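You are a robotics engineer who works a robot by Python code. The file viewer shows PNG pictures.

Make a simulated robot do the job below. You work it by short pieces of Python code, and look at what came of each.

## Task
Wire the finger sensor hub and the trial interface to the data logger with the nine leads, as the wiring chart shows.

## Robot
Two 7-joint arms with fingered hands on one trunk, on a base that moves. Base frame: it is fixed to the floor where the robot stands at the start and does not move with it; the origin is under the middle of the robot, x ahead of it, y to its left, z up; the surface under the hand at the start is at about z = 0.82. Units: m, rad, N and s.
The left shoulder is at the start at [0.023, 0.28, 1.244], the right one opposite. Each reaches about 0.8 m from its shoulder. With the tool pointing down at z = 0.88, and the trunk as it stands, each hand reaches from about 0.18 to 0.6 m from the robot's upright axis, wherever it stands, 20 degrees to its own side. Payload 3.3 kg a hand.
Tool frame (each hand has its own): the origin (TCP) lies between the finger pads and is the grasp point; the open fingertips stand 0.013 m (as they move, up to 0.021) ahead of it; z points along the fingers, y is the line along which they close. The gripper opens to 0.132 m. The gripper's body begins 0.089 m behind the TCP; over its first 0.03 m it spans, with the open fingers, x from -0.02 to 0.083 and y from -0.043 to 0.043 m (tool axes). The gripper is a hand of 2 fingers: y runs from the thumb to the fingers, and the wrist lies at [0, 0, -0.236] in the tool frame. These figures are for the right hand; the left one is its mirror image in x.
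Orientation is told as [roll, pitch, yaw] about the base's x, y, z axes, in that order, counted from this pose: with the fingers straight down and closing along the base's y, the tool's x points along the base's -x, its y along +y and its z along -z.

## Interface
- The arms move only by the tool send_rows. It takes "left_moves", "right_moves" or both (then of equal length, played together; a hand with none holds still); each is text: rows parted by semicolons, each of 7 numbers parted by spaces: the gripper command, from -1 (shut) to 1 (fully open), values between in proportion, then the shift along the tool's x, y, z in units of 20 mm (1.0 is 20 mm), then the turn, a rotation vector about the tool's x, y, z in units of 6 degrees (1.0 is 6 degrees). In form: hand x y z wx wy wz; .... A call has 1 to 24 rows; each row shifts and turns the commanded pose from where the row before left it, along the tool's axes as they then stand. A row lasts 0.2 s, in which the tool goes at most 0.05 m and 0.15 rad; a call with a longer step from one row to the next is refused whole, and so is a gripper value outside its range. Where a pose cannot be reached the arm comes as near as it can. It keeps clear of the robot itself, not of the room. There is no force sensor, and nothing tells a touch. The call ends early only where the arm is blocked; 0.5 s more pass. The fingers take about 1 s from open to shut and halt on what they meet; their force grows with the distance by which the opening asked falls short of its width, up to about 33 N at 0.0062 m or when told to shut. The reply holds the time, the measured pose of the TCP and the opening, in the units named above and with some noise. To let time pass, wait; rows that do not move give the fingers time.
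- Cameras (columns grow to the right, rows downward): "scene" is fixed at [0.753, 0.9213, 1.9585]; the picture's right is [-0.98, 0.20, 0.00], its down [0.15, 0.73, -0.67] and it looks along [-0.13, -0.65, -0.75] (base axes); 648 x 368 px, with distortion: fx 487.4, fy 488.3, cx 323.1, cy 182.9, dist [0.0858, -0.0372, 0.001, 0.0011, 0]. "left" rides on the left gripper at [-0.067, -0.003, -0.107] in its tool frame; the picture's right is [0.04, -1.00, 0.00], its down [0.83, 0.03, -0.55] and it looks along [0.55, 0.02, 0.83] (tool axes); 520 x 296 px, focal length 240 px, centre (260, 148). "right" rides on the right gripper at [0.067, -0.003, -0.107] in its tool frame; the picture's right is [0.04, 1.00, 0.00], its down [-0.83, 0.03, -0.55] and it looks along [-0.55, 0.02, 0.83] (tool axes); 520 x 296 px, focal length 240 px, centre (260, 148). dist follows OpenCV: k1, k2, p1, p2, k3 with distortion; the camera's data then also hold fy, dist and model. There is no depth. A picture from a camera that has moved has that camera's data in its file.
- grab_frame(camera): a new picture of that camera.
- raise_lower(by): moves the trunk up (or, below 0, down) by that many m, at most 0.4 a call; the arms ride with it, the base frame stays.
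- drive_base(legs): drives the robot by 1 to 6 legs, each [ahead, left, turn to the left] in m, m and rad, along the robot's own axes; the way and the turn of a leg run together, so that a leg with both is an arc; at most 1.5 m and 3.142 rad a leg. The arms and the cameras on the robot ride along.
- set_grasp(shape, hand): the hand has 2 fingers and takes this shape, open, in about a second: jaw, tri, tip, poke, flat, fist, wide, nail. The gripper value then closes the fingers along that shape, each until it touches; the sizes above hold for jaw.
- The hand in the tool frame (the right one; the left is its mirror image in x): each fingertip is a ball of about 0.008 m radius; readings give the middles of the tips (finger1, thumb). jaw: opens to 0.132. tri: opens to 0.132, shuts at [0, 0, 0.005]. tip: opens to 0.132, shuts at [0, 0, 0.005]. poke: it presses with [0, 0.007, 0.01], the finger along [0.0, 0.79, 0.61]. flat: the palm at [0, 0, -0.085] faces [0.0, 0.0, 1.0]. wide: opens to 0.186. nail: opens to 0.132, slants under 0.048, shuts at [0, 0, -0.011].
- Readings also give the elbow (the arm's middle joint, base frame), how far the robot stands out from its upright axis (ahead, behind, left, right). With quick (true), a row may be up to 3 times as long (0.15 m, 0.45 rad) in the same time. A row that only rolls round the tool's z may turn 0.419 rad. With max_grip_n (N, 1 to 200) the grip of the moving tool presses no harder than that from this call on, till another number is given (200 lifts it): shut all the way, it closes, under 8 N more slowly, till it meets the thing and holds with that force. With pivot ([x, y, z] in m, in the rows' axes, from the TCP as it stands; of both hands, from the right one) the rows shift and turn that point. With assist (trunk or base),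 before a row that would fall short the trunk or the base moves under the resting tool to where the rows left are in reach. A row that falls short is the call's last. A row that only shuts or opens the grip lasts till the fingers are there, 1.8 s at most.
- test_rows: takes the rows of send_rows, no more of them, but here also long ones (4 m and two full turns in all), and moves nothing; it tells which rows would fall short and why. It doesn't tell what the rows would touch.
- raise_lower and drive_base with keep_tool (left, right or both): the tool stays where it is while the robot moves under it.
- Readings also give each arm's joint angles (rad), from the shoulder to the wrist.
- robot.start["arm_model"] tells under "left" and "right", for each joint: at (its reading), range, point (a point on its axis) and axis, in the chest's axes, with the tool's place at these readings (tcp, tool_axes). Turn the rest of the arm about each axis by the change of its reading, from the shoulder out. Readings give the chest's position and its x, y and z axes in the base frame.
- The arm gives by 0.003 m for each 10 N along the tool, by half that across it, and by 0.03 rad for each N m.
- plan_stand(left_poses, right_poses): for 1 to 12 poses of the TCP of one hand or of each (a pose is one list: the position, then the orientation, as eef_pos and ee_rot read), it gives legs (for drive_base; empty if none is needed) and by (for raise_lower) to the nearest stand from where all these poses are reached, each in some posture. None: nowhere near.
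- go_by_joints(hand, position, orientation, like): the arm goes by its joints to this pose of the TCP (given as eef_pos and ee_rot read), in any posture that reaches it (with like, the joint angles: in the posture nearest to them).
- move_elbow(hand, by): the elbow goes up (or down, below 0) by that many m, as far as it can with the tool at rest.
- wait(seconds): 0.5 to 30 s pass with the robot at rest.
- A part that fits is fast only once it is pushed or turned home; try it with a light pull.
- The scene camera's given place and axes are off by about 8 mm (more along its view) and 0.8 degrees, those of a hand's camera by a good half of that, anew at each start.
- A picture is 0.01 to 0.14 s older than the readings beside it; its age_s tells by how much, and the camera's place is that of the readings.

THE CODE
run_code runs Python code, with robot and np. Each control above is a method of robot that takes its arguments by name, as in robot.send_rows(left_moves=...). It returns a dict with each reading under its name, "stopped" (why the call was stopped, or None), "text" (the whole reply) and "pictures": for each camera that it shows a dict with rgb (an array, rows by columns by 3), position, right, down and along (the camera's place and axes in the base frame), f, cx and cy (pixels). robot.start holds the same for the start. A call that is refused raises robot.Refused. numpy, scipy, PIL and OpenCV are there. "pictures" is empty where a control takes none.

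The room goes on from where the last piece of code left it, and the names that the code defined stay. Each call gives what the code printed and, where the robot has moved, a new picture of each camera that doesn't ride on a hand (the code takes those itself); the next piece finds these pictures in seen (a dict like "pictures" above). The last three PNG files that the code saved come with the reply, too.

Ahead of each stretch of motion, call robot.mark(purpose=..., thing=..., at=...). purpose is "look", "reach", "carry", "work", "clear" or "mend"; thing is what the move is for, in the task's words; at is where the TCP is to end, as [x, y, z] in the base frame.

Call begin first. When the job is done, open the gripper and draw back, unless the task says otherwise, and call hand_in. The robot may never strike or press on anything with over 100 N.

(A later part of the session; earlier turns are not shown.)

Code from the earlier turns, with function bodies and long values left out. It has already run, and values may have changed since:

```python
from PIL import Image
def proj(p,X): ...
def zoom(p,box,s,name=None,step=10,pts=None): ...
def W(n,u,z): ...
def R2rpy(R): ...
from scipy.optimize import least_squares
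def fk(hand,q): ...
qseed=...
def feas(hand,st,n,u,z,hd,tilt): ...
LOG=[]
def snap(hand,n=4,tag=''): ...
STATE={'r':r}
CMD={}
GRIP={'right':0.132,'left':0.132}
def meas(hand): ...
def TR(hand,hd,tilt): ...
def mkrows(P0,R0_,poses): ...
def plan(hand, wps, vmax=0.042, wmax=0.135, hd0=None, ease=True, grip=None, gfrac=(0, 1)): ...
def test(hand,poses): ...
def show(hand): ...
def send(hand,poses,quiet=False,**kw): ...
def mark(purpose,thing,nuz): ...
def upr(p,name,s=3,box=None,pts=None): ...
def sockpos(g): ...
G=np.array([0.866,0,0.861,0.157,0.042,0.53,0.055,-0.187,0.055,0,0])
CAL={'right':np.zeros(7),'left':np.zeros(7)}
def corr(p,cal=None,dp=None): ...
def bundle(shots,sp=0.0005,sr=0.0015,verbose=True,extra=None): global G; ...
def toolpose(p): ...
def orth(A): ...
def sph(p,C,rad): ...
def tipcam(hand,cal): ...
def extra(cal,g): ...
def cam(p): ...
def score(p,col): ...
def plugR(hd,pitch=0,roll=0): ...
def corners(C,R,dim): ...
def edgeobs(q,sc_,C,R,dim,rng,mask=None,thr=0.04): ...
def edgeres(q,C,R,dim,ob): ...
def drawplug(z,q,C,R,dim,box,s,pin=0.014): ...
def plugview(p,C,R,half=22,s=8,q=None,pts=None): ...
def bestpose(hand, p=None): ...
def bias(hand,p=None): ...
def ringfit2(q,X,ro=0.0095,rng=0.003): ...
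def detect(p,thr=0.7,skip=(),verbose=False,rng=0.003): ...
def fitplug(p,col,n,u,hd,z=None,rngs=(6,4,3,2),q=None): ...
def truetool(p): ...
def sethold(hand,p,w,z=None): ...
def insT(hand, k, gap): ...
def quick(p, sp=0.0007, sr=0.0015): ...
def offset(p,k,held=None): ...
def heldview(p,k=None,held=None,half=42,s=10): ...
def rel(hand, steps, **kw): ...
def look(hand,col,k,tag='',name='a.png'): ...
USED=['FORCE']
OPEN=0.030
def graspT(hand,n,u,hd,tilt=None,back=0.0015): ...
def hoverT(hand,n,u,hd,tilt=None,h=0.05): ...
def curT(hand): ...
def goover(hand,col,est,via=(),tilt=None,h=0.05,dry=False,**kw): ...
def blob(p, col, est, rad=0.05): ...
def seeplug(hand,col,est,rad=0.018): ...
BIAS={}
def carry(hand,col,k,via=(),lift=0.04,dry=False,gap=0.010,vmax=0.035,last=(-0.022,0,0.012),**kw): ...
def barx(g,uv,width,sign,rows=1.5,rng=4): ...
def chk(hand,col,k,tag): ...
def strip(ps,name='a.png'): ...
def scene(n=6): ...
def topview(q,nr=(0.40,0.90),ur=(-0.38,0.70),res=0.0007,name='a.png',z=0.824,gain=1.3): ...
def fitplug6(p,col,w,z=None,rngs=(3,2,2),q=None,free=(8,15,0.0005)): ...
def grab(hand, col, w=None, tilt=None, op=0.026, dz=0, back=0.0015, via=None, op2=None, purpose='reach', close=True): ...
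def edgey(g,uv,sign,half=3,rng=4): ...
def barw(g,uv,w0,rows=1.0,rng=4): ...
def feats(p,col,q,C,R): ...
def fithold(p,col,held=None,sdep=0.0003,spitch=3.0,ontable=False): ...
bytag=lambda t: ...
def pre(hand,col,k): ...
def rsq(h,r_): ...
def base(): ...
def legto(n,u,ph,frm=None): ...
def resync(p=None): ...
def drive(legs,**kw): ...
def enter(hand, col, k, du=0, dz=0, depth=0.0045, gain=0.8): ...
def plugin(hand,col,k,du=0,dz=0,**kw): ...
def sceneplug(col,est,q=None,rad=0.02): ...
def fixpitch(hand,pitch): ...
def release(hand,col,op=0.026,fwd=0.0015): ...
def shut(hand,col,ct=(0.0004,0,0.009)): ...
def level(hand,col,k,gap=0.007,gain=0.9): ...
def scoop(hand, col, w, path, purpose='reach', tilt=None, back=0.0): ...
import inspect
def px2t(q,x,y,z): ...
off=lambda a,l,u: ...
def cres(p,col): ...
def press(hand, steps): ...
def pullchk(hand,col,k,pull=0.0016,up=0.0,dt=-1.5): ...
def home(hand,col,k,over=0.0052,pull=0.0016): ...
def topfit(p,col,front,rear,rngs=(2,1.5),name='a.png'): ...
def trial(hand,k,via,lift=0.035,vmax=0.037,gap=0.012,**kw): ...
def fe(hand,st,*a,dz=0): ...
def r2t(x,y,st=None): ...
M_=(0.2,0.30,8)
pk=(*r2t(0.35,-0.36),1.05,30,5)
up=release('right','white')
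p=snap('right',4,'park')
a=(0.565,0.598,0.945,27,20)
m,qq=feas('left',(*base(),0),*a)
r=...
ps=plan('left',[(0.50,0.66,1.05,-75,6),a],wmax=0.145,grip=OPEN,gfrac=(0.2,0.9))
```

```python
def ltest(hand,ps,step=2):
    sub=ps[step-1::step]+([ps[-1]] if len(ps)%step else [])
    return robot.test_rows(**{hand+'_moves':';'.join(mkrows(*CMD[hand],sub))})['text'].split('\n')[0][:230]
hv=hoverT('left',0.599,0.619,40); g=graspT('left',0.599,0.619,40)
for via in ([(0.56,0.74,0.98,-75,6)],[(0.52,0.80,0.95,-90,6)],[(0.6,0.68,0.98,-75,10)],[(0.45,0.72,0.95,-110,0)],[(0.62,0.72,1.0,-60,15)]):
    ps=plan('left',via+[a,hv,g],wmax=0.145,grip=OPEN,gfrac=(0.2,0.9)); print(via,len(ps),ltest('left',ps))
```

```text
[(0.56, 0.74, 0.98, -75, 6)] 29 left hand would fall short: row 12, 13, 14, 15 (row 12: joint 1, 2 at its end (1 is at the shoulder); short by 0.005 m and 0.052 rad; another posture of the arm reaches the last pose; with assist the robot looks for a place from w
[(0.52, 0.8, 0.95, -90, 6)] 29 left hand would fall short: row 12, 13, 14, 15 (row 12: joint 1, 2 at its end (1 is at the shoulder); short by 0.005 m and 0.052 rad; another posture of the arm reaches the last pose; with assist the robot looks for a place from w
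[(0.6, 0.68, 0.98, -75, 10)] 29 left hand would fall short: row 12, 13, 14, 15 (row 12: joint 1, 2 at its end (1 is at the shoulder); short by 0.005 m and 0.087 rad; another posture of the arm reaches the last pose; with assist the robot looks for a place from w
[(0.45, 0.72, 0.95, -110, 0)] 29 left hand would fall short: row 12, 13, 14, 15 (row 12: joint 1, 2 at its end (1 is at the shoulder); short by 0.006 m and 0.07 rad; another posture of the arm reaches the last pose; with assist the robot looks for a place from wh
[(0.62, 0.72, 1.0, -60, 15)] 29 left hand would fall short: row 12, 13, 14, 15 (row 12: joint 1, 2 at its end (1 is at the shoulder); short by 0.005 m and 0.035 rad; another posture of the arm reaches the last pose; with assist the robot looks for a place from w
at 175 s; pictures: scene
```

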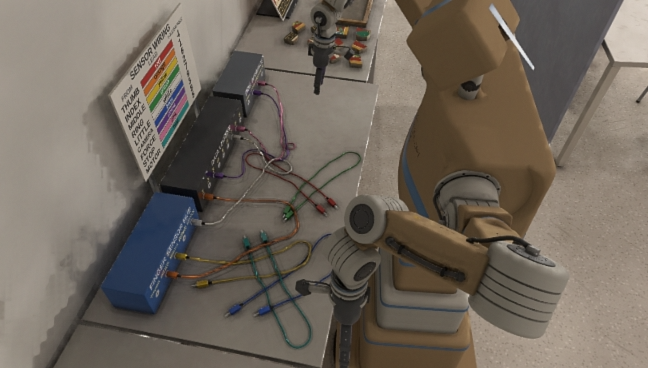

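```python
print(qseed)
q0=np.array(STATE['r']['left_joint angles'])
def jpath(hand,q0,q1):
    P_=np.array([fk(hand,q0+(q1-q0)*t)[0] for t in np.linspace(0,1,21)]); d=P_[-1]-P_[0]; L=np.linalg.norm(d); d/=L
    s=np.clip((P_-P_[0])@d,0,L); return np.linalg.norm(P_-P_[0]-np.outer(s,d),axis=1).max().round(3),(min(P_[0,2],P_[-1,2])-P_[:,2].min()).round(3)
for a_ in [a,(0.58,0.66,0.98,10,15),(0.56,0.7,1.0,-10,10),(0.55,0.75,1.0,-30,10),(0.5,0.8,1.0,-60,5),(0.6,0.62,1.02,10,15)]:
    m,qq=feas('left',(*base(),0),*a_); print(a_,round(m,2),qq.round(2),jpath('left',q0,qq))
```

```text
{'right': [[2.426, 0.349, -1.911, 1.719, -1.45, 0.766, 1.278], [0.8, 1.9, -1.5, 1.5, -0.5, 0.3, 0.0]], 'left': [[2.426, 0.349, -1.911, 1.719, -1.45, 0.766, 1.278], [0.8, 1.9, -1.5, 1.5, -0.5, 0.3, 0.0]]}
(0.565, 0.598, 0.945, 27, 20) 0.3 [ 1.95  0.45 -2.16  2.09 -1.16 -0.22  1.91] (np.float64(0.089), np.float64(0.018))
(0.58, 0.66, 0.98, 10, 15) 0.32 [ 2.03  0.75 -2.12  1.96 -1.14 -0.02  1.21] (np.float64(0.075), np.float64(0.018))
(0.56, 0.7, 1.0, -10, 10) 0.28 [ 2.11  0.88 -2.15  1.88 -1.19  0.17  0.65] (np.float64(0.074), np.float64(0.019))
(0.55, 0.75, 1.0, -30, 10) 0.24 [ 2.12  1.01 -2.16  1.74 -1.23  0.26  0.06] (np.float64(0.07), np.float64(0.02))
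(0.5, 0.8, 1.0, -60, 5) 0.11 [ 2.22  1.09 -2.28  1.68 -1.35  0.33 -0.65] (np.float64(0.079), np.float64(0.025))
(0.6, 0.62, 1.02, 10, 15) 0.33 [ 2.13  0.58 -2.13  1.9  -1.14  0.12  1.31] (np.float64(0.086), np.float64(0.026))
at 175 s; pictures: none, as the robot has not moved
```

```python
def gojoints(hand,a,like=None):
    if like is None: m,like=feas(hand,(*base(),STATE['r']['chest position'][2]-1.2434),*a)
    try: r=robot.go_by_joints(hand=hand,position=W(*a[:3]).tolist(),orientation=list(map(float,R2rpy(TR(hand,a[3],a[4])))),like=list(map(float,like)))
    except robot.Refused as e: print(a,'refused',e); return False
    STATE['r']=r; CMD[hand]=meas(hand); show(hand); return True
for a_ in [(0.575,0.63,0.96,15,20),(0.58,0.66,0.98,10,15),(0.56,0.7,1.0,-10,10),(0.55,0.75,1.0,-30,10)]:
    if gojoints('left',a_): break
p=snap('left',8,'left way'); detect(p,skip=USED,verbose=True,rng=0.005); upr(p,'a.png',2,pts=proj(cam(p),list(sockpos(G).values())))
```

```text
(0.575, 0.63, 0.96, 15, 20) refused it found no way there; nothing moved
(0.58, 0.66, 0.98, 10, 15) refused it found no way there; nothing moved
left t 179.2 pos [0.5596 0.7001 0.9993] hd,tilt [-10.2   9.8] meas-cmd mm [0. 0. 0.] deg [0. 0. 0.] grip 0.1321 q [ 2.08  0.9  -2.07  1.89 -1.24  0.15  0.65] stopped None
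2 0.31 9.06 [ 1.8 -0.7] ; 4 0.73 9.28 [-0.5  0.3] *; 5 0.58 9.27 [-0.6  0.4] ; 6 0.54 9.02 [-0.8  0.5] ; THUMB 0.77 9.18 [ 0.1 -0.1] *; RING 0.62 9.27 [-0.  0.] ;
at 179 s; pictures: scene, a.png
```

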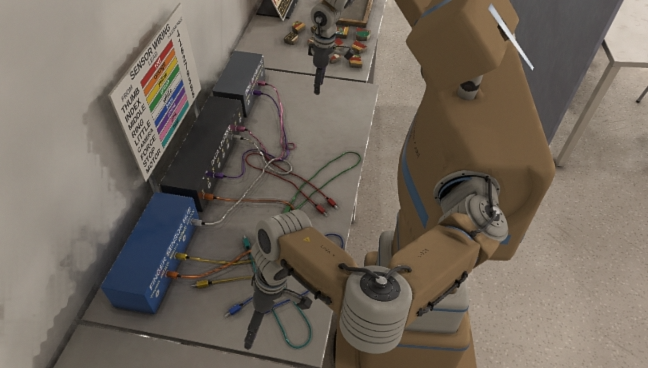

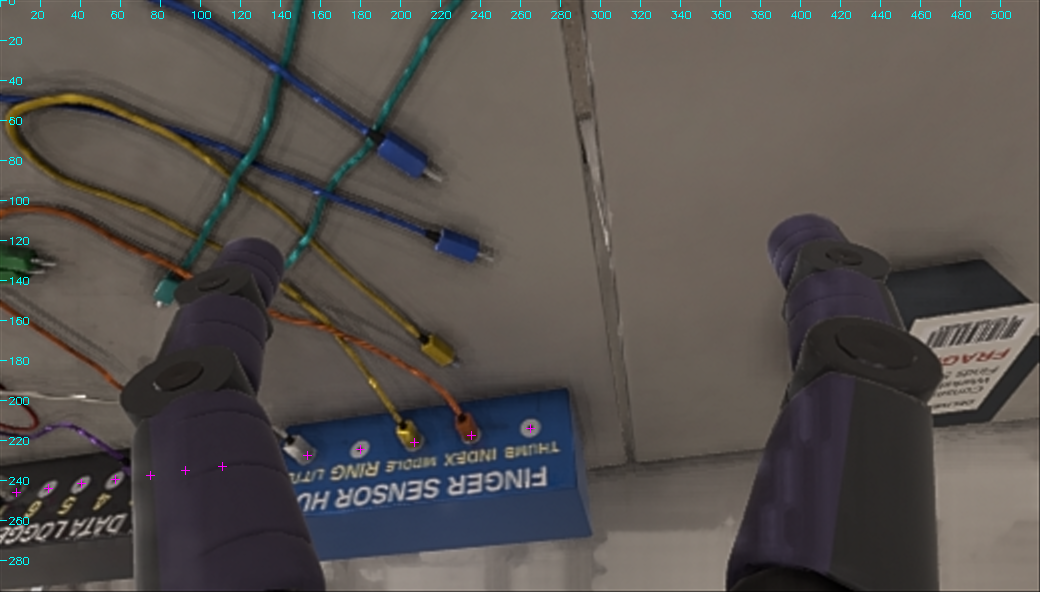

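```python
detect(p,skip=USED+['2'],thr=0.5,rng=0.004); print(list(p['obs']))
def calL(shots,sp=0.0006,sr=0.0015):
    shots=[p for p in shots if p['hand']=='left' and p.get('obs')]; S=sockpos(G); n=len(shots)
    def res(v):
        out=[]
        for i,p in enumerate(shots):
            dp=v[7+6*i:13+6*i]; ks=list(p['obs']); out+= [((proj(corr(p,v[:7],dp),[S[k] for k in ks])-np.array([p['obs'][k] for k in ks]))/0.15).ravel(),dp/np.r_[[sp]*3,[sr]*3]]
        return np.concatenate(out+[v[:7]/np.r_[[0.003]*3,[0.006]*3,0.002],extra({'right':CAL['right'],'left':v[:7]},G)])
    s=least_squares(res,np.r_[CAL['left'],np.zeros(6*n)],x_scale=.001,loss='soft_l1',f_scale=2); CAL['left']=s.x[:7]
    for i,p in enumerate(shots): p['dp']=s.x[7+6*i:13+6*i]; print(p['tag'],(p['dp']*1e3).round(1))
    print('calL',(s.x[:7]*1e3).round(1),'sd',(np.sqrt(np.diag(np.linalg.inv(s.jac.T@s.jac)))[:7]*1e3).round(1),'tips',extra(CAL,G).round(1))
calL(LOG)
wb=seeplug('left','blue',np.array([0.599,0.619,40.]))
BIAS['left']=np.zeros(3); GRIP['left']=0.132
wb2=goover('left','blue',wb)
```

```text
['4', '5', '6', 'THUMB', 'RING']
left way [-0.1 -0.3  0.   0.1 -0.1 -0. ]
calL [-1.3  5.1  0.2  2.7 -1.8 -1.4  0.4] sd [0.6 0.8 0.9 2.8 2.  1.6 1.9] tips [-1.2  0.3  0.2  0.3 -1.   0.   1.6  0.5  0.2  0.1  0.4  0.1]
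plug [ 0.5996  0.6194 38.6701] n 43 rms 0.25 moved [ 0.6  0.4 -1.3] obs ['THUMB']
left t 182.0 pos [0.5878 0.6094 0.8867] hd,tilt [38.9 18. ] meas-cmd mm [0.1 0.2 1.3] deg [ 0.  -0.   0.3] grip 0.0281 q [ 1.7   0.44 -2.05  1.82 -1.23 -0.3   1.91] stopped None
plug [ 0.6011  0.6204 37.0262] n 62 rms 0.23 moved [ 1.5  1.  -1.6] obs []
at 182 s; pictures: scene, a.png
```

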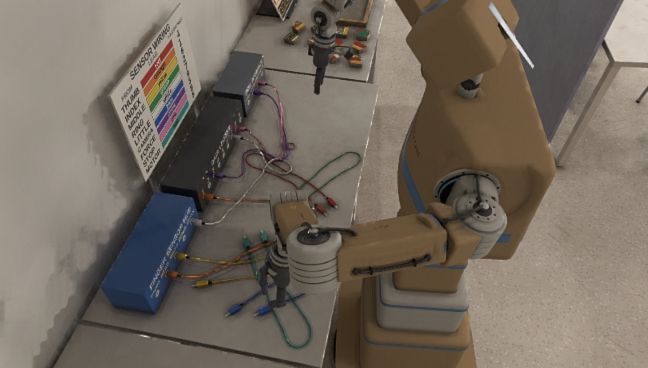

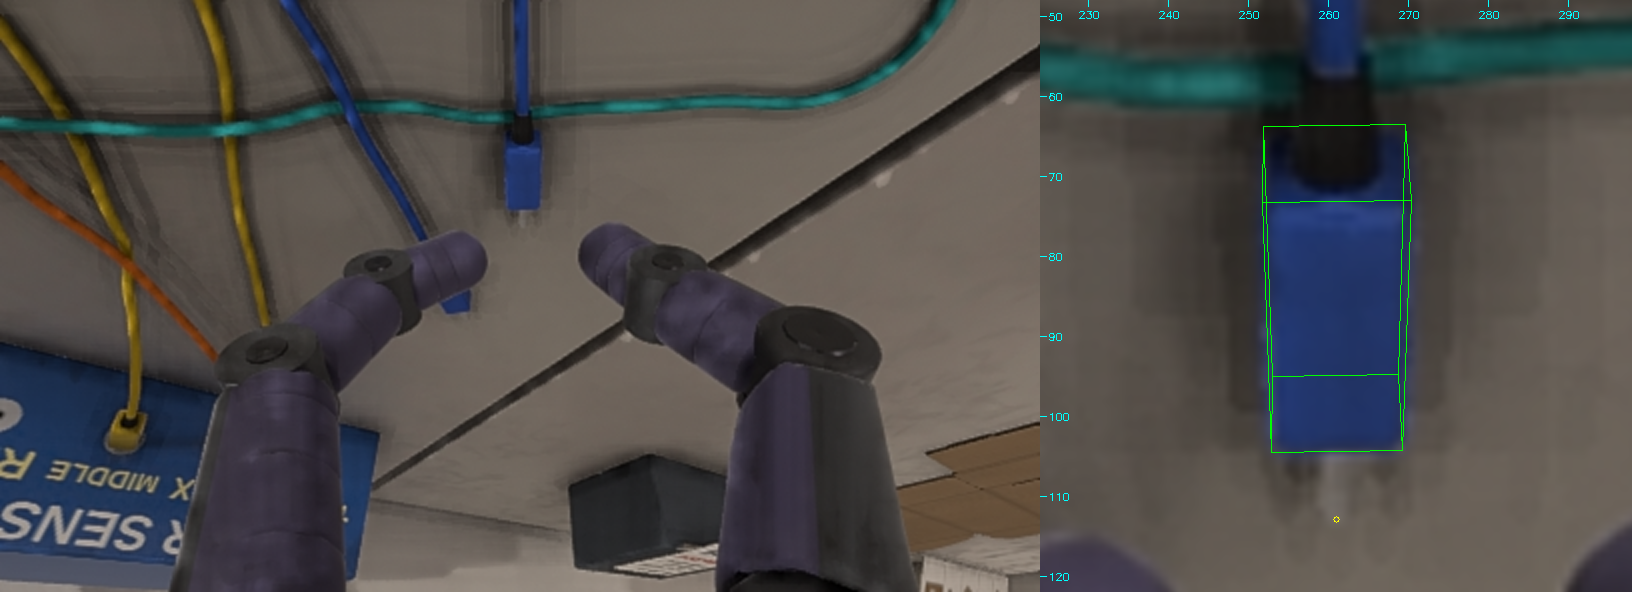

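```python
p=STATE['over'][0]; rr=robot.grab_frame(camera='left'); tl=np.array(STATE['r']['left_fingertips']); print(tl)
qt=tipcam('left',CAL['left']); ims=[]
for t in tl:
    c=proj(qt,t)[0]; print(c); ims.append(zoom(np.clip(p['rgb']*1.8,0,255).astype(np.uint8),(int(c[0])-25,int(c[1])-25,int(c[0])+25,int(c[1])+25),8,pts=sph(qt,t,0.008)))
pr_=bytag('over white'); qt=tipcam('right',CAL['right']); im2=[]
for t in ([0,-0.0230,0.005],[0,0.0225,0.005]):
    t=np.array(t); c=proj(qt,t)[0]; im2.append(zoom(np.clip(pr_['rgb']*1.8,0,255).astype(np.uint8),(int(c[0])-25,int(c[1])-25,int(c[0])+25,int(c[1])+25),8,pts=sph(qt,t,0.008)))
Image.fromarray(np.hstack(ims+im2)).save('a.png')
```

```text
[[ 0.0001  0.0171  0.0033]
 [-0.0008 -0.022   0.0047]]
[229.8812 130.2668]
[302.1779 124.8996]
at 182 s; pictures: a.png
```

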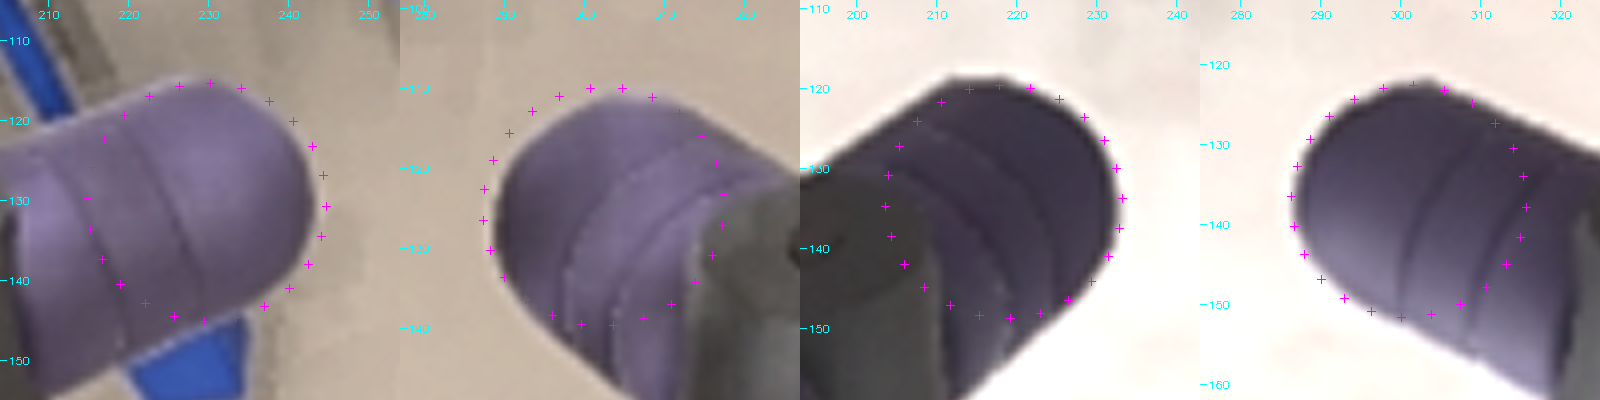

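```python
print(rr.get('left_fingertips'),rr.get('left_grip_width'))
grab('left','blue',np.array([0.6011,0.6204,37.2]),op=0.032)
```

```text
None None
bias [2.2 1.8 1.5]
down: high by mm 0.1 [[0.0002, 0.0243, 0.0044], [0.0006, -0.0237, 0.0042]]
held Ct [-0.9 -0.2  6.9] yaw -0.1 pitch -0.8 tool z 0.8346 obs [] grip 0.0105 [[0.0001, 0.0103, 0.0038], [-0.0005, -0.012, 0.0034]] {'boot': [260.6, 10.6, 14.7], 'back': [260.9, 15.2, 25.7], 'front': [262.5, 10.0, 21.5], 'yf': [147.5, 11.2], 'yb': [110.6, 20.8]} [ 0.05 -0.05  0.    0.   -0.  ]
at 185 s; pictures: scene, a.png
```

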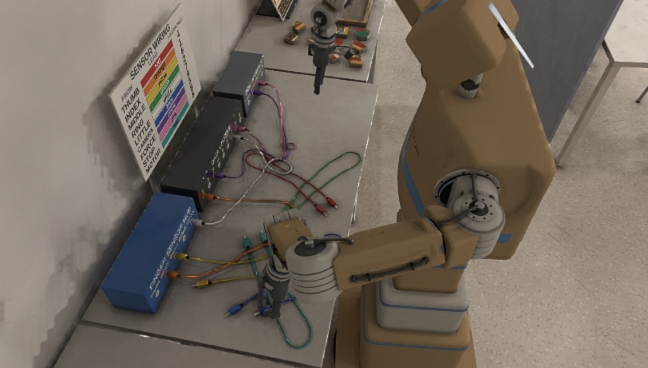

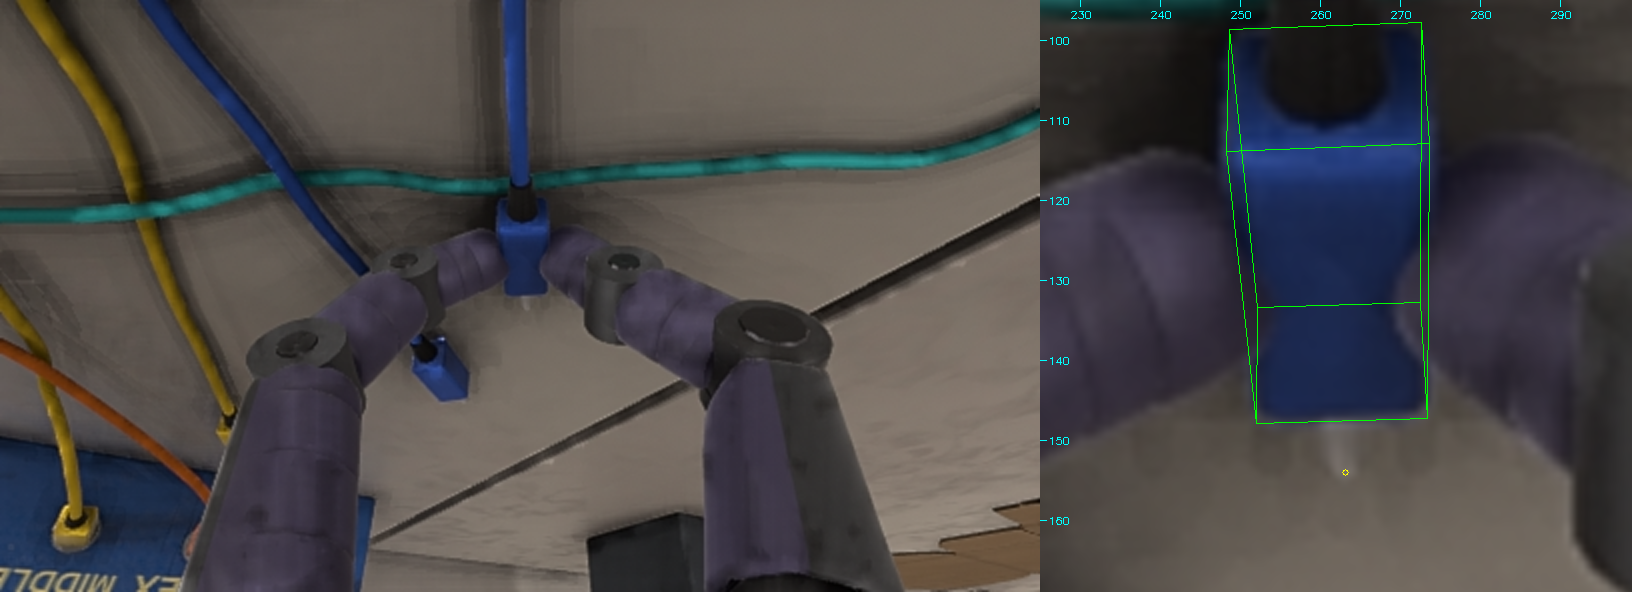

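```python
c=curT('left'); tg=(*r2t(0.33,0.12),1.03,base()[2]-20,10)
ps=plan('left',[c+[-0.003,-0.003,0.04,0,0],(0.56,0.54,0.96,15,12),tg],vmax=0.035); t=test('left',ps); print(len(ps),t); assert t.startswith('every')
mark('carry','blue lead',insT('left','CAMERA',0.012)); send('left',ps)
drive([legto(0.11,-0.02,-26)]); show('left')
topview(scene(5),name='b.png');
```

```text
10 every row is in reach
left fingertips at the last pose, as now bent (base frame): [[0.642, 0.224, 1.027], [0.655, 0.243, 1.028]]
left t 187.4 pos [0.5113 0.4618 1.0302] hd,tilt [-12.  10.] meas-cmd mm [ 2.4 -0.8  0.2] deg [0.1 0.  0.2] grip 0.0115 q [ 2.14  0.28 -1.82  2.17 -1.19  0.21  1.55] stopped None
base [  0.1133  -0.0208 -25.5566] stopped None chest z 1.2426
left t 190.5 pos [ 0.462  -0.0584  1.0311] hd,tilt [-45.3  10.1] meas-cmd mm [0. 0. 0.] deg [0. 0. 0.] grip 0.0109 q [ 2.14  0.28 -1.82  2.17 -1.19  0.21  1.56] stopped None
at 192 s; pictures: scene, b.png
```

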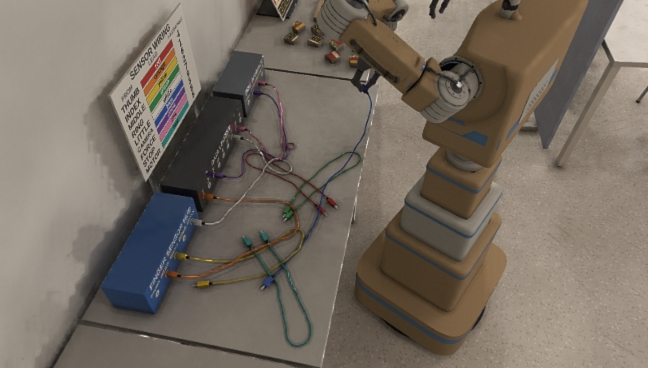

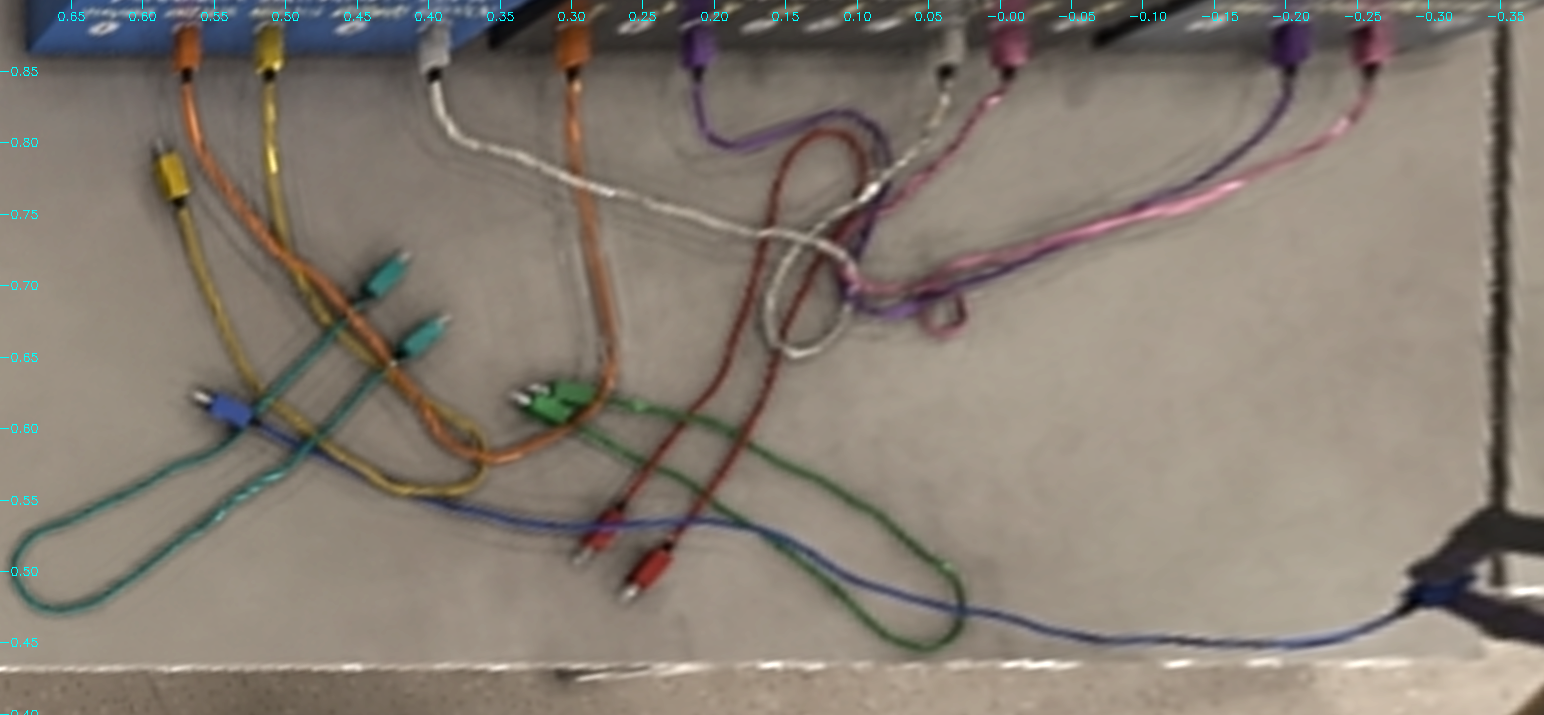

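```python
q=scene(16); topview(q,(0.42,0.82),(0.22,0.72),0.0004,'a.png',gain=1.6); zoom(np.clip(q['rgb']*1.5,0,255).astype(np.uint8),(220,180,360,310),8,'b.png');
```

```text
at 192 s; pictures: a.png, b.png
```

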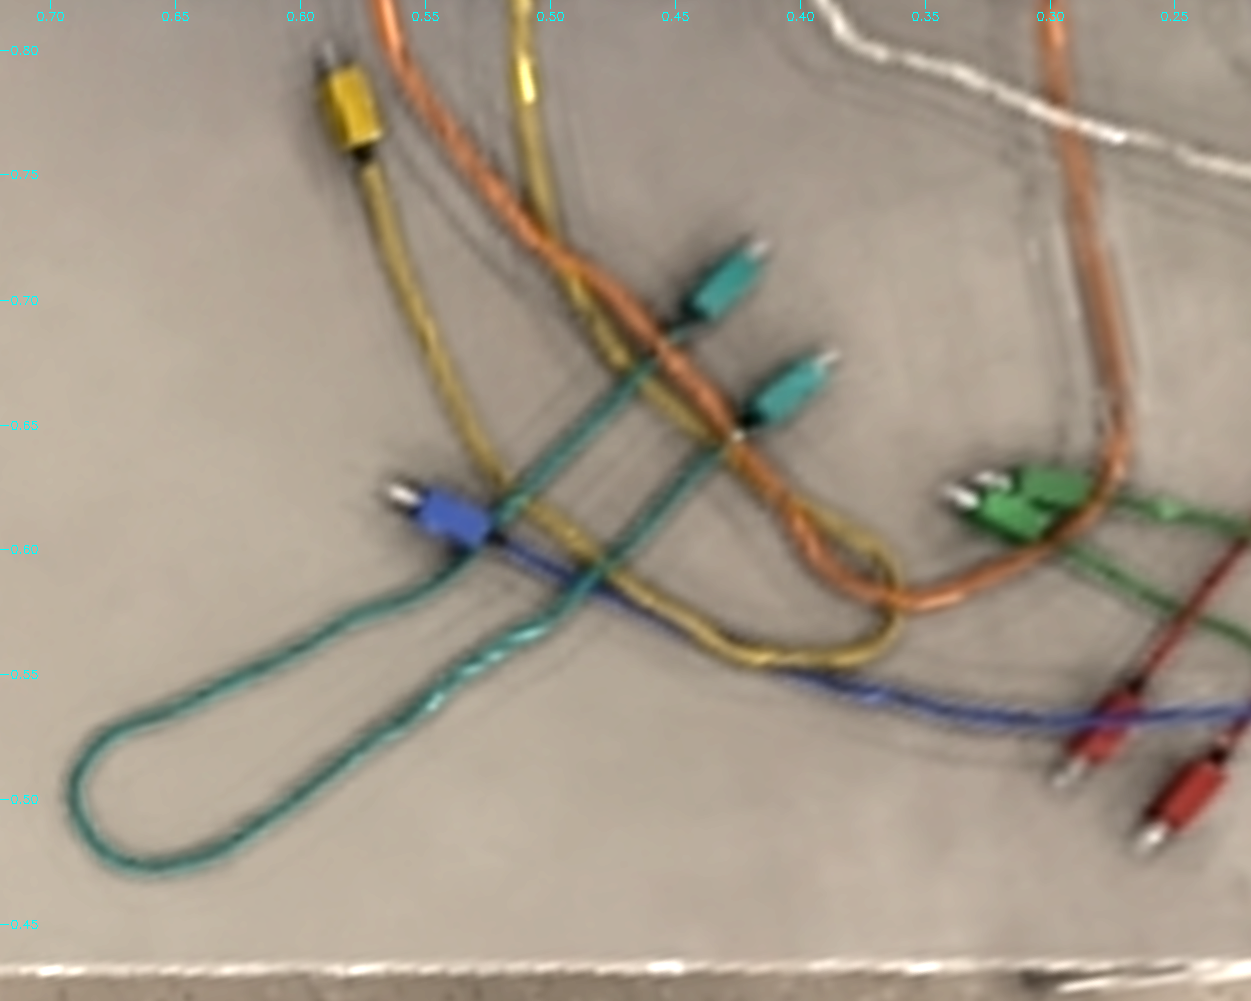

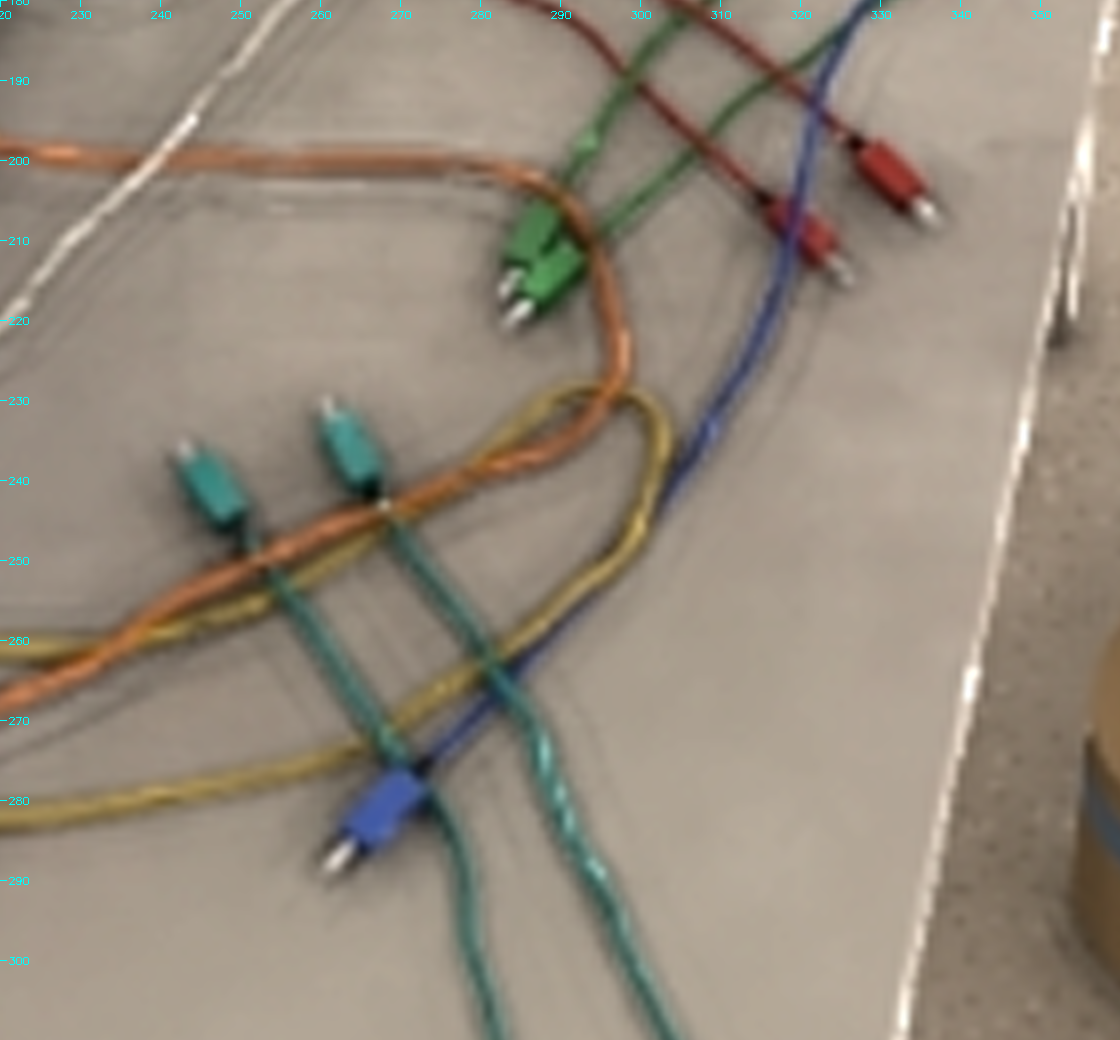

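```python
st=tuple(base())
for X_ in [(0.49,0.03,1.2),(0.52,0.17,1.36),(0.55,0.32,1.47),(0.56,0.42,1.53),(0.56,0.40,1.57),(0.56,0.2,1.57),(0.62,-0.03,1.55),(0.54,-0.06,1.3)]:
    out=[]
    for hd in (-70,-45,-20,10,40):
        for tl_ in (45,70,90):
            m,qq=feas('left',(*st,0),*X_,hd,tl_); out.append((round(m,2),hd,tl_))
    print(X_,[(float(m),h,t) for m,h,t in sorted(out)[::-1][:8]])
```

```text
(0.49, 0.03, 1.2) [(0.09, 10, 45), (-0.02, -70, 45), (-0.05, 40, 45), (-0.06, -20, 45), (-0.07, 10, 70), (-0.09, -45, 45), (-0.14, -70, 70), (-0.15, 40, 70)]
(0.52, 0.17, 1.36) [(0.37, -70, 70), (0.29, -70, 45), (0.25, -45, 45), (0.2, -70, 90), (0.1, -20, 45), (0.08, -45, 70), (-0.05, 10, 45), (-0.05, -20, 70)]
(0.55, 0.32, 1.47) [(0.48, -70, 90), (0.39, -45, 90), (0.31, -20, 90), (0.27, -70, 70), (0.2, -45, 70), (0.16, -20, 70), (0.07, -70, 45), (0.04, 10, 90)]
(0.56, 0.42, 1.53) [(0.27, -20, 90), (0.25, -45, 90), (0.14, 10, 90), (0.11, -45, 70), (0.09, -70, 90), (-0.01, 10, 70), (-0.01, -20, 70), (-0.04, -45, 45)]
(0.56, 0.4, 1.57) [(0.24, -20, 90), (0.23, -45, 90), (0.12, -45, 70), (0.09, 10, 90), (-0.0, -70, 90), (-0.04, 10, 70), (-0.04, -70, 70), (-0.05, -20, 70)]
(0.56, 0.2, 1.57) [(0.51, -70, 90), (0.41, -45, 90), (0.22, -20, 90), (0.19, -70, 70), (0.09, -45, 70), (-0.01, -20, 70), (-0.06, -45, 45), (-0.07, 10, 90)]
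(0.62, -0.03, 1.55) [(0.59, -70, 90), (0.34, -45, 90), (0.23, -70, 70), (0.14, -45, 70), (0.07, -20, 90), (0.01, -20, 70), (-0.02, -70, 45), (-0.07, 10, 90)]
(0.54, -0.06, 1.3) [(0.39, -70, 45), (0.27, -45, 45), (0.13, -20, 45), (0.13, -70, 70), (0.07, -20, 70), (-0.01, -45, 70), (-0.02, -70, 90), (-0.04, 10, 45)]
at 192 s; pictures: none, as the robot has not moved
```

```python
wps=[(0.52,0.0,1.17,-50,22),(0.555,0.15,1.33,-55,50),(0.565,0.30,1.44,-50,78),(0.57,0.42,1.52,-45,90)]
ps=plan('left',wps,vmax=0.04); t=test('left',ps); print(len(ps),t)
ps2=plan('left',wps+[(0.56,0.42,1.58,-45,90),(0.56,0.2,1.60,-55,90),(0.62,-0.03,1.58,-60,90)],vmax=0.04); print(ltest('left',ps2))
if t.startswith('every'):
    mark('mend','blue lead',wps[-1]); send('left',ps)
    q=scene(8); zoom(np.clip(q['rgb']*1.5,0,255).astype(np.uint8),(200,160,380,340),6,'b.png');
```

```text
19 left hand would fall short: row 10, 11, 12, 13, 14, 15, 16, 17, 18, 19 (row 10: joint 1, 5 at its end (1 is at the shoulder); short by 0.037 m and 0.087 rad; another posture of the arm reaches the last pose; with assist the robot looks for a place from which the rows are in reach)
left fingertips at the last pose, as now bent (base frame): [[0.682, 0.166, 1.517], [0.704, 0.175, 1.517]]
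left hand would fall short: row 5, 6, 7, 8, 9, 10, 11, 12, 13, 14 (row 5: joint 1, 5 at its end (1 is at the shoulder); short by 0.03 m and 0.07 rad; another posture of the arm reaches the last pose; with assist the robot looks fo
at 192 s; pictures: scene
```

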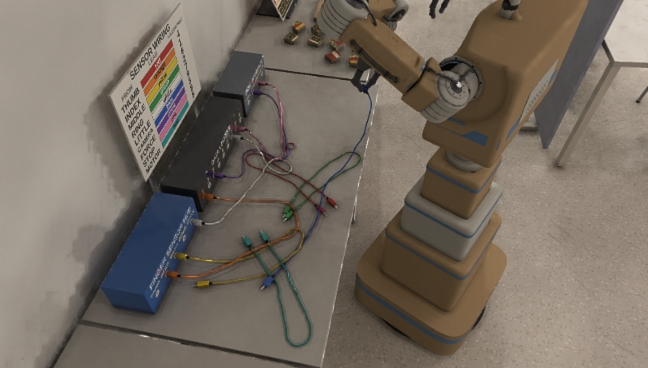

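```python
import itertools
def ltest2(hand,ps,step=2):
    t=ltest(hand,ps,step); return 'OK' if t.startswith('every') else t[t.find('row'):][:110].split('; another')[0]
for h1,t1,h2,t2,h3 in [(-50,45,-60,75,-55),(-70,35,-75,65,-70),(-80,45,-85,75,-80),(-65,55,-70,90,-60),(-30,45,-30,75,-30),(-90,30,-95,60,-90)]:
    wps=[(0.55,-0.01,1.15,h1,t1),(0.59,0.14,1.32,h2,t2),(0.58,0.30,1.44,h3,90),(0.57,0.42,1.52,(h3-45)/2,92),(0.56,0.42,1.58,(h3-45)/2,92)]
    ps=plan('left',wps,vmax=0.04); print((h1,t1,h2,t2,h3),len(ps),ltest2('left',ps))
```

```text
(-50, 45, -60, 75, -55) 22 row 3, 4, 5 (row 3: joint 3, 4 at its end (1 is at the shoulder); short by 0.038 m and 0.14 rad
(-70, 35, -75, 65, -70) 22 OK
(-80, 45, -85, 75, -80) 24 row 8 (row 8: joint 5 at its end (1 is at the shoulder); short by 0.006 m and 0.0 rad
(-65, 55, -70, 90, -60) 24 row 4, 5 (row 4: joint 3, 4 at its end (1 is at the shoulder); short by 0.062 m and 0.279 rad
(-30, 45, -30, 75, -30) 23 row 3, 4, 5, 6, 7, 8, 9, 10, 11, 12 (row 3: joint 1, 3, 4 at its end (1 is at the shoulder); short by 0.024 m 
(-90, 30, -95, 60, -90) 24 row 8, 9, 10, 11, 12 (row 8: joint 1, 5 at its end (1 is at the shoulder); short by 0.075 m and 0.244 rad; the
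at 192 s; pictures: scene
```

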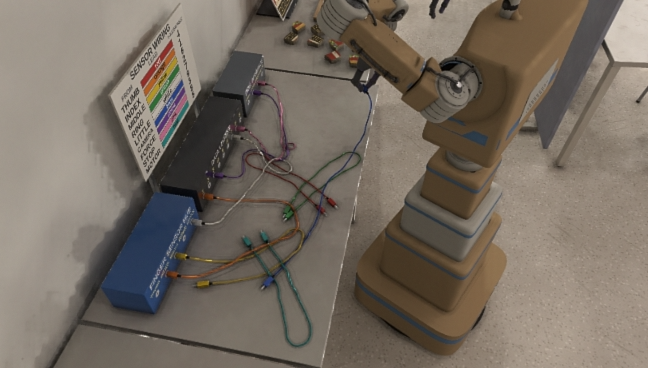

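```python
for n1,n2,n3,n4 in [(0.53,0.54,0.51,0.50),(0.54,0.56,0.53,0.51),(0.55,0.57,0.55,0.53)]:
  for h1,t1,h2,t2,h3 in [(-70,35,-75,65,-70),(-75,35,-80,70,-75),(-75,30,-75,70,-70)]:
    wps=[(n1,-0.02,1.15,h1,t1),(n2,0.12,1.32,h2,t2),(n3,0.28,1.45,h3,90),(n4,0.40,1.52,-58,92),(n4,0.40,1.58,-58,92)]
    ps=plan('left',wps,vmax=0.04); t=test('left',ps); print((n1,h1,t1,h2,t2,h3),len(ps),'OK' if t.startswith('every') else t[28:140].split('; another')[0])
```

```text
(0.53, -70, 35, -75, 65, -70) 22 OK
(0.53, -75, 35, -80, 70, -75) 22 OK
(0.53, -75, 30, -75, 70, -70) 22 OK
(0.54, -70, 35, -75, 65, -70) 22 OK
(0.54, -75, 35, -80, 70, -75) 23 OK
(0.54, -75, 30, -75, 70, -70) 22 OK
(0.55, -70, 35, -75, 65, -70) 22 OK
(0.55, -75, 35, -80, 70, -75) 22 OK
(0.55, -75, 30, -75, 70, -70) 22 OK
at 192 s; pictures: scene
```

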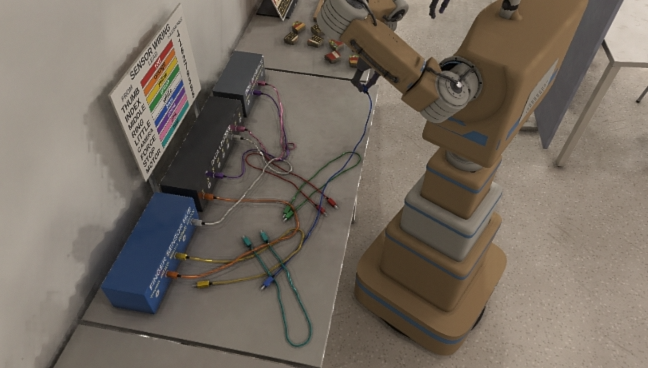

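```python
wps=[(0.525,-0.02,1.15,-72,35),(0.535,0.12,1.32,-76,67),(0.515,0.28,1.45,-70,90),(0.51,0.41,1.525,-58,92)]
ps=plan('left',wps,vmax=0.04); t=test('left',ps); print(len(ps),t[:100]); assert t.startswith('every')
mark('mend','blue lead',wps[-1]); send('left',ps)
q=scene(8); zoom(np.clip(q['rgb']*1.5,0,255).astype(np.uint8),(200,160,380,340),6,'b.png');
```

```text
21 every row is in reach
left fingertips at the last pose, as now bent (base frame): [[0.622, 0.182, 1.
left t 197.3 pos [0.5136 0.4149 1.5259] hd,tilt [-58.3  92. ] meas-cmd mm [3.6 4.9 0.9] deg [-0.1  0.2 -0.3] grip 0.011 q [ 0.96  2.27 -0.28  1.   -0.91  1.56 -0.04] stopped None
at 198 s; pictures: scene, b.png
```

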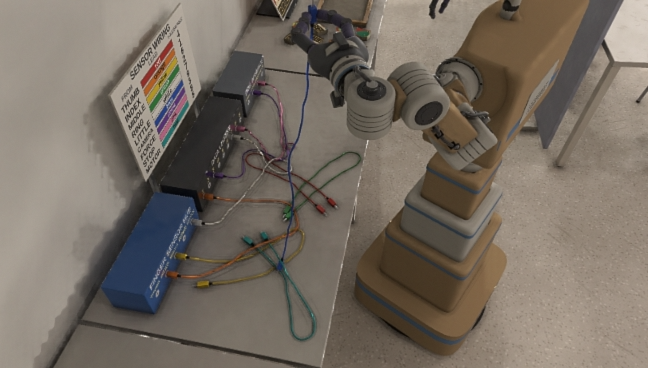

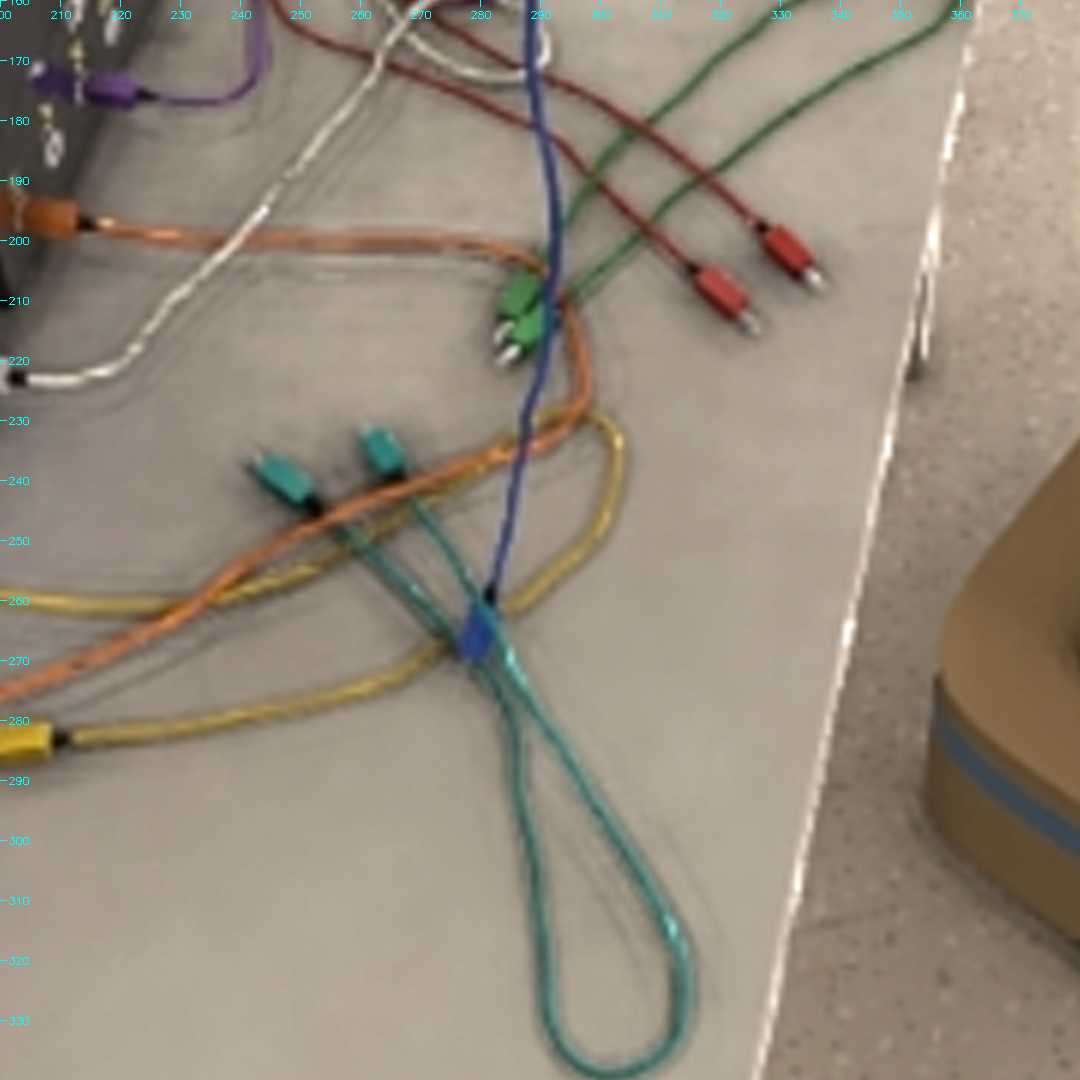

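```python
for tg in [(0.54,0.42,1.60,-55,95),(0.53,0.40,1.60,-55,95),(0.52,0.38,1.60,-58,95)]:
    ps=plan('left',[tg],vmax=0.03); t=test('left',ps); print(len(ps),t[:150])
    if t.startswith('every'): break
assert t.startswith('every')
mark('mend','blue lead',tg); send('left',ps)
q=scene(8); zoom(np.clip(q['rgb']*1.5,0,255).astype(np.uint8),(200,160,380,340),6,'b.png');
```

```text
4 every row is in reach
left fingertips at the last pose, as now bent (base frame): [[0.654, 0.179, 1.598], [0.676, 0.184, 1.598]]
left t 199.2 pos [0.5419 0.4254 1.5986] hd,tilt [-55.3  95. ] meas-cmd mm [ 1.9  5.4 -1.4] deg [-0.1  0.2 -0.3] grip 0.011 q [ 0.56  2.28 -0.02  0.59 -0.64  1.67  0.22] stopped None
at 203 s; pictures: scene, b.png
```

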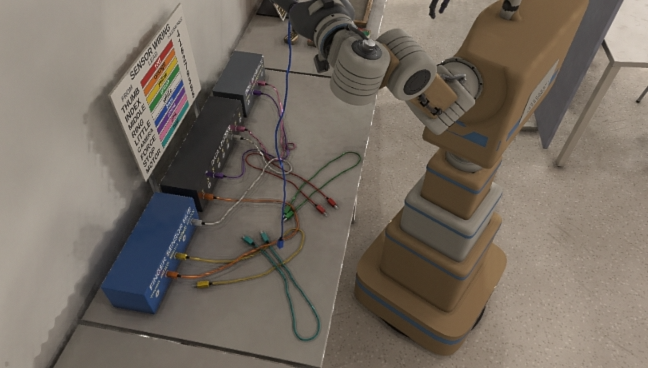

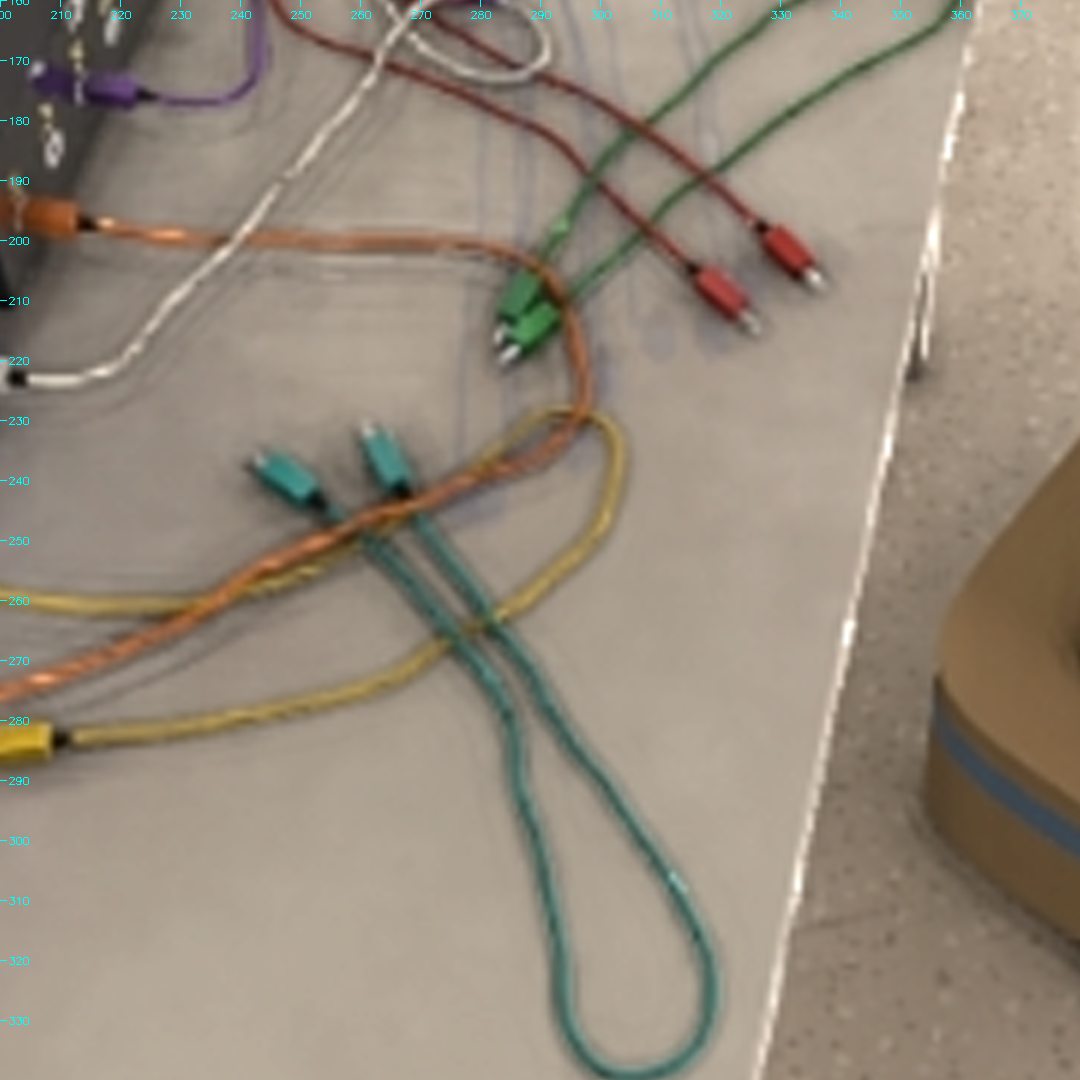

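```python
def lowblue(im):
    g=im.astype(int); m=(g[:,:,2]-g[:,:,0]>35)&(g[:,:,2]-g[:,:,1]>28); m[:,:240]=0; m[:,350:]=0; m[:170]=0
    ys,xs=np.nonzero(m); i=ys>ys.max()-5; return round(xs[i].mean(),1),round(ys[i].mean(),1)
out=[]
for i in range(14):
    rr=robot.grab_frame(camera='scene'); out.append((rr.get('clock'),)+tuple(map(float,lowblue(rr['pictures']['scene']['rgb']))))
print(out)
wps=[(0.56,0.15,1.60,-60,93),(0.63,-0.20,1.585,-70,90),(0.61,-0.15,1.45,-72,78),(0.575,-0.03,1.25,-72,50),(0.555,0.10,1.06,-35,15),(0.55,0.20,0.97,5,5)]
ps=plan('left',wps,vmax=0.042); print(len(ps),ltest('left',ps))
```

```text
[(None, 290.6, 232.9), (None, 294.0, 236.7), (None, 318.5, 212.0), (None, 300.6, 224.7), (None, 285.8, 240.6), (None, 309.1, 224.0), (None, 313.5, 214.8), (None, 288.5, 236.8), (None, 302.7, 229.8), (None, 315.5, 214.8), (None, 299.6, 225.7), (None, 290.5, 238.6), (None, 311.4, 220.9), (None, 309.5, 217.8)]
38 left hand would fall short: row 8, 9 (row 8: joint 2 at its end (1 is at the shoulder); short by 0.044 m and 0.052 rad; another posture of the arm reaches the last pose; with assist the robot looks for a place from which the rows
at 212 s; pictures: scene
```

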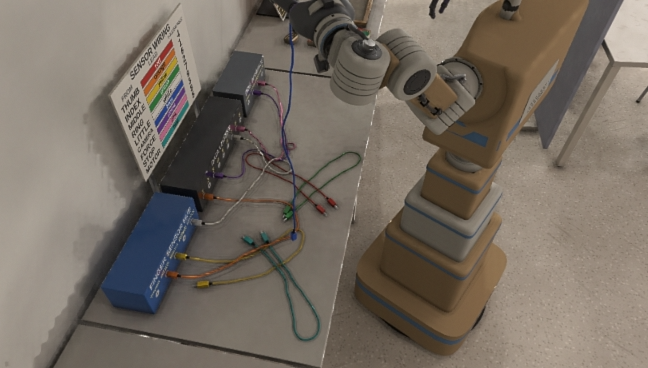

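```python
for P2,P3 in [((0.63,-0.15,1.585,-70,90),(0.61,-0.11,1.45,-72,78)),((0.63,-0.18,1.58,-78,92),(0.61,-0.13,1.45,-75,78)),((0.62,-0.16,1.58,-78,98),(0.605,-0.12,1.45,-75,80)),((0.63,-0.12,1.585,-70,92),(0.61,-0.09,1.45,-72,78))]:
    wps=[(0.56,0.15,1.60,-62,93),P2,P3,(0.575,-0.01,1.25,-72,50),(0.555,0.10,1.06,-35,15),(0.55,0.20,0.97,5,5)]
    ps=plan('left',wps,vmax=0.042); print(P2,len(ps),ltest2('left',ps))
```

```text
(0.63, -0.15, 1.585, -70, 90) 36 OK
(0.63, -0.18, 1.58, -78, 92) 37 OK
(0.62, -0.16, 1.58, -78, 98) 36 OK
(0.63, -0.12, 1.585, -70, 92) 35 OK
at 216 s; pictures: scene
```

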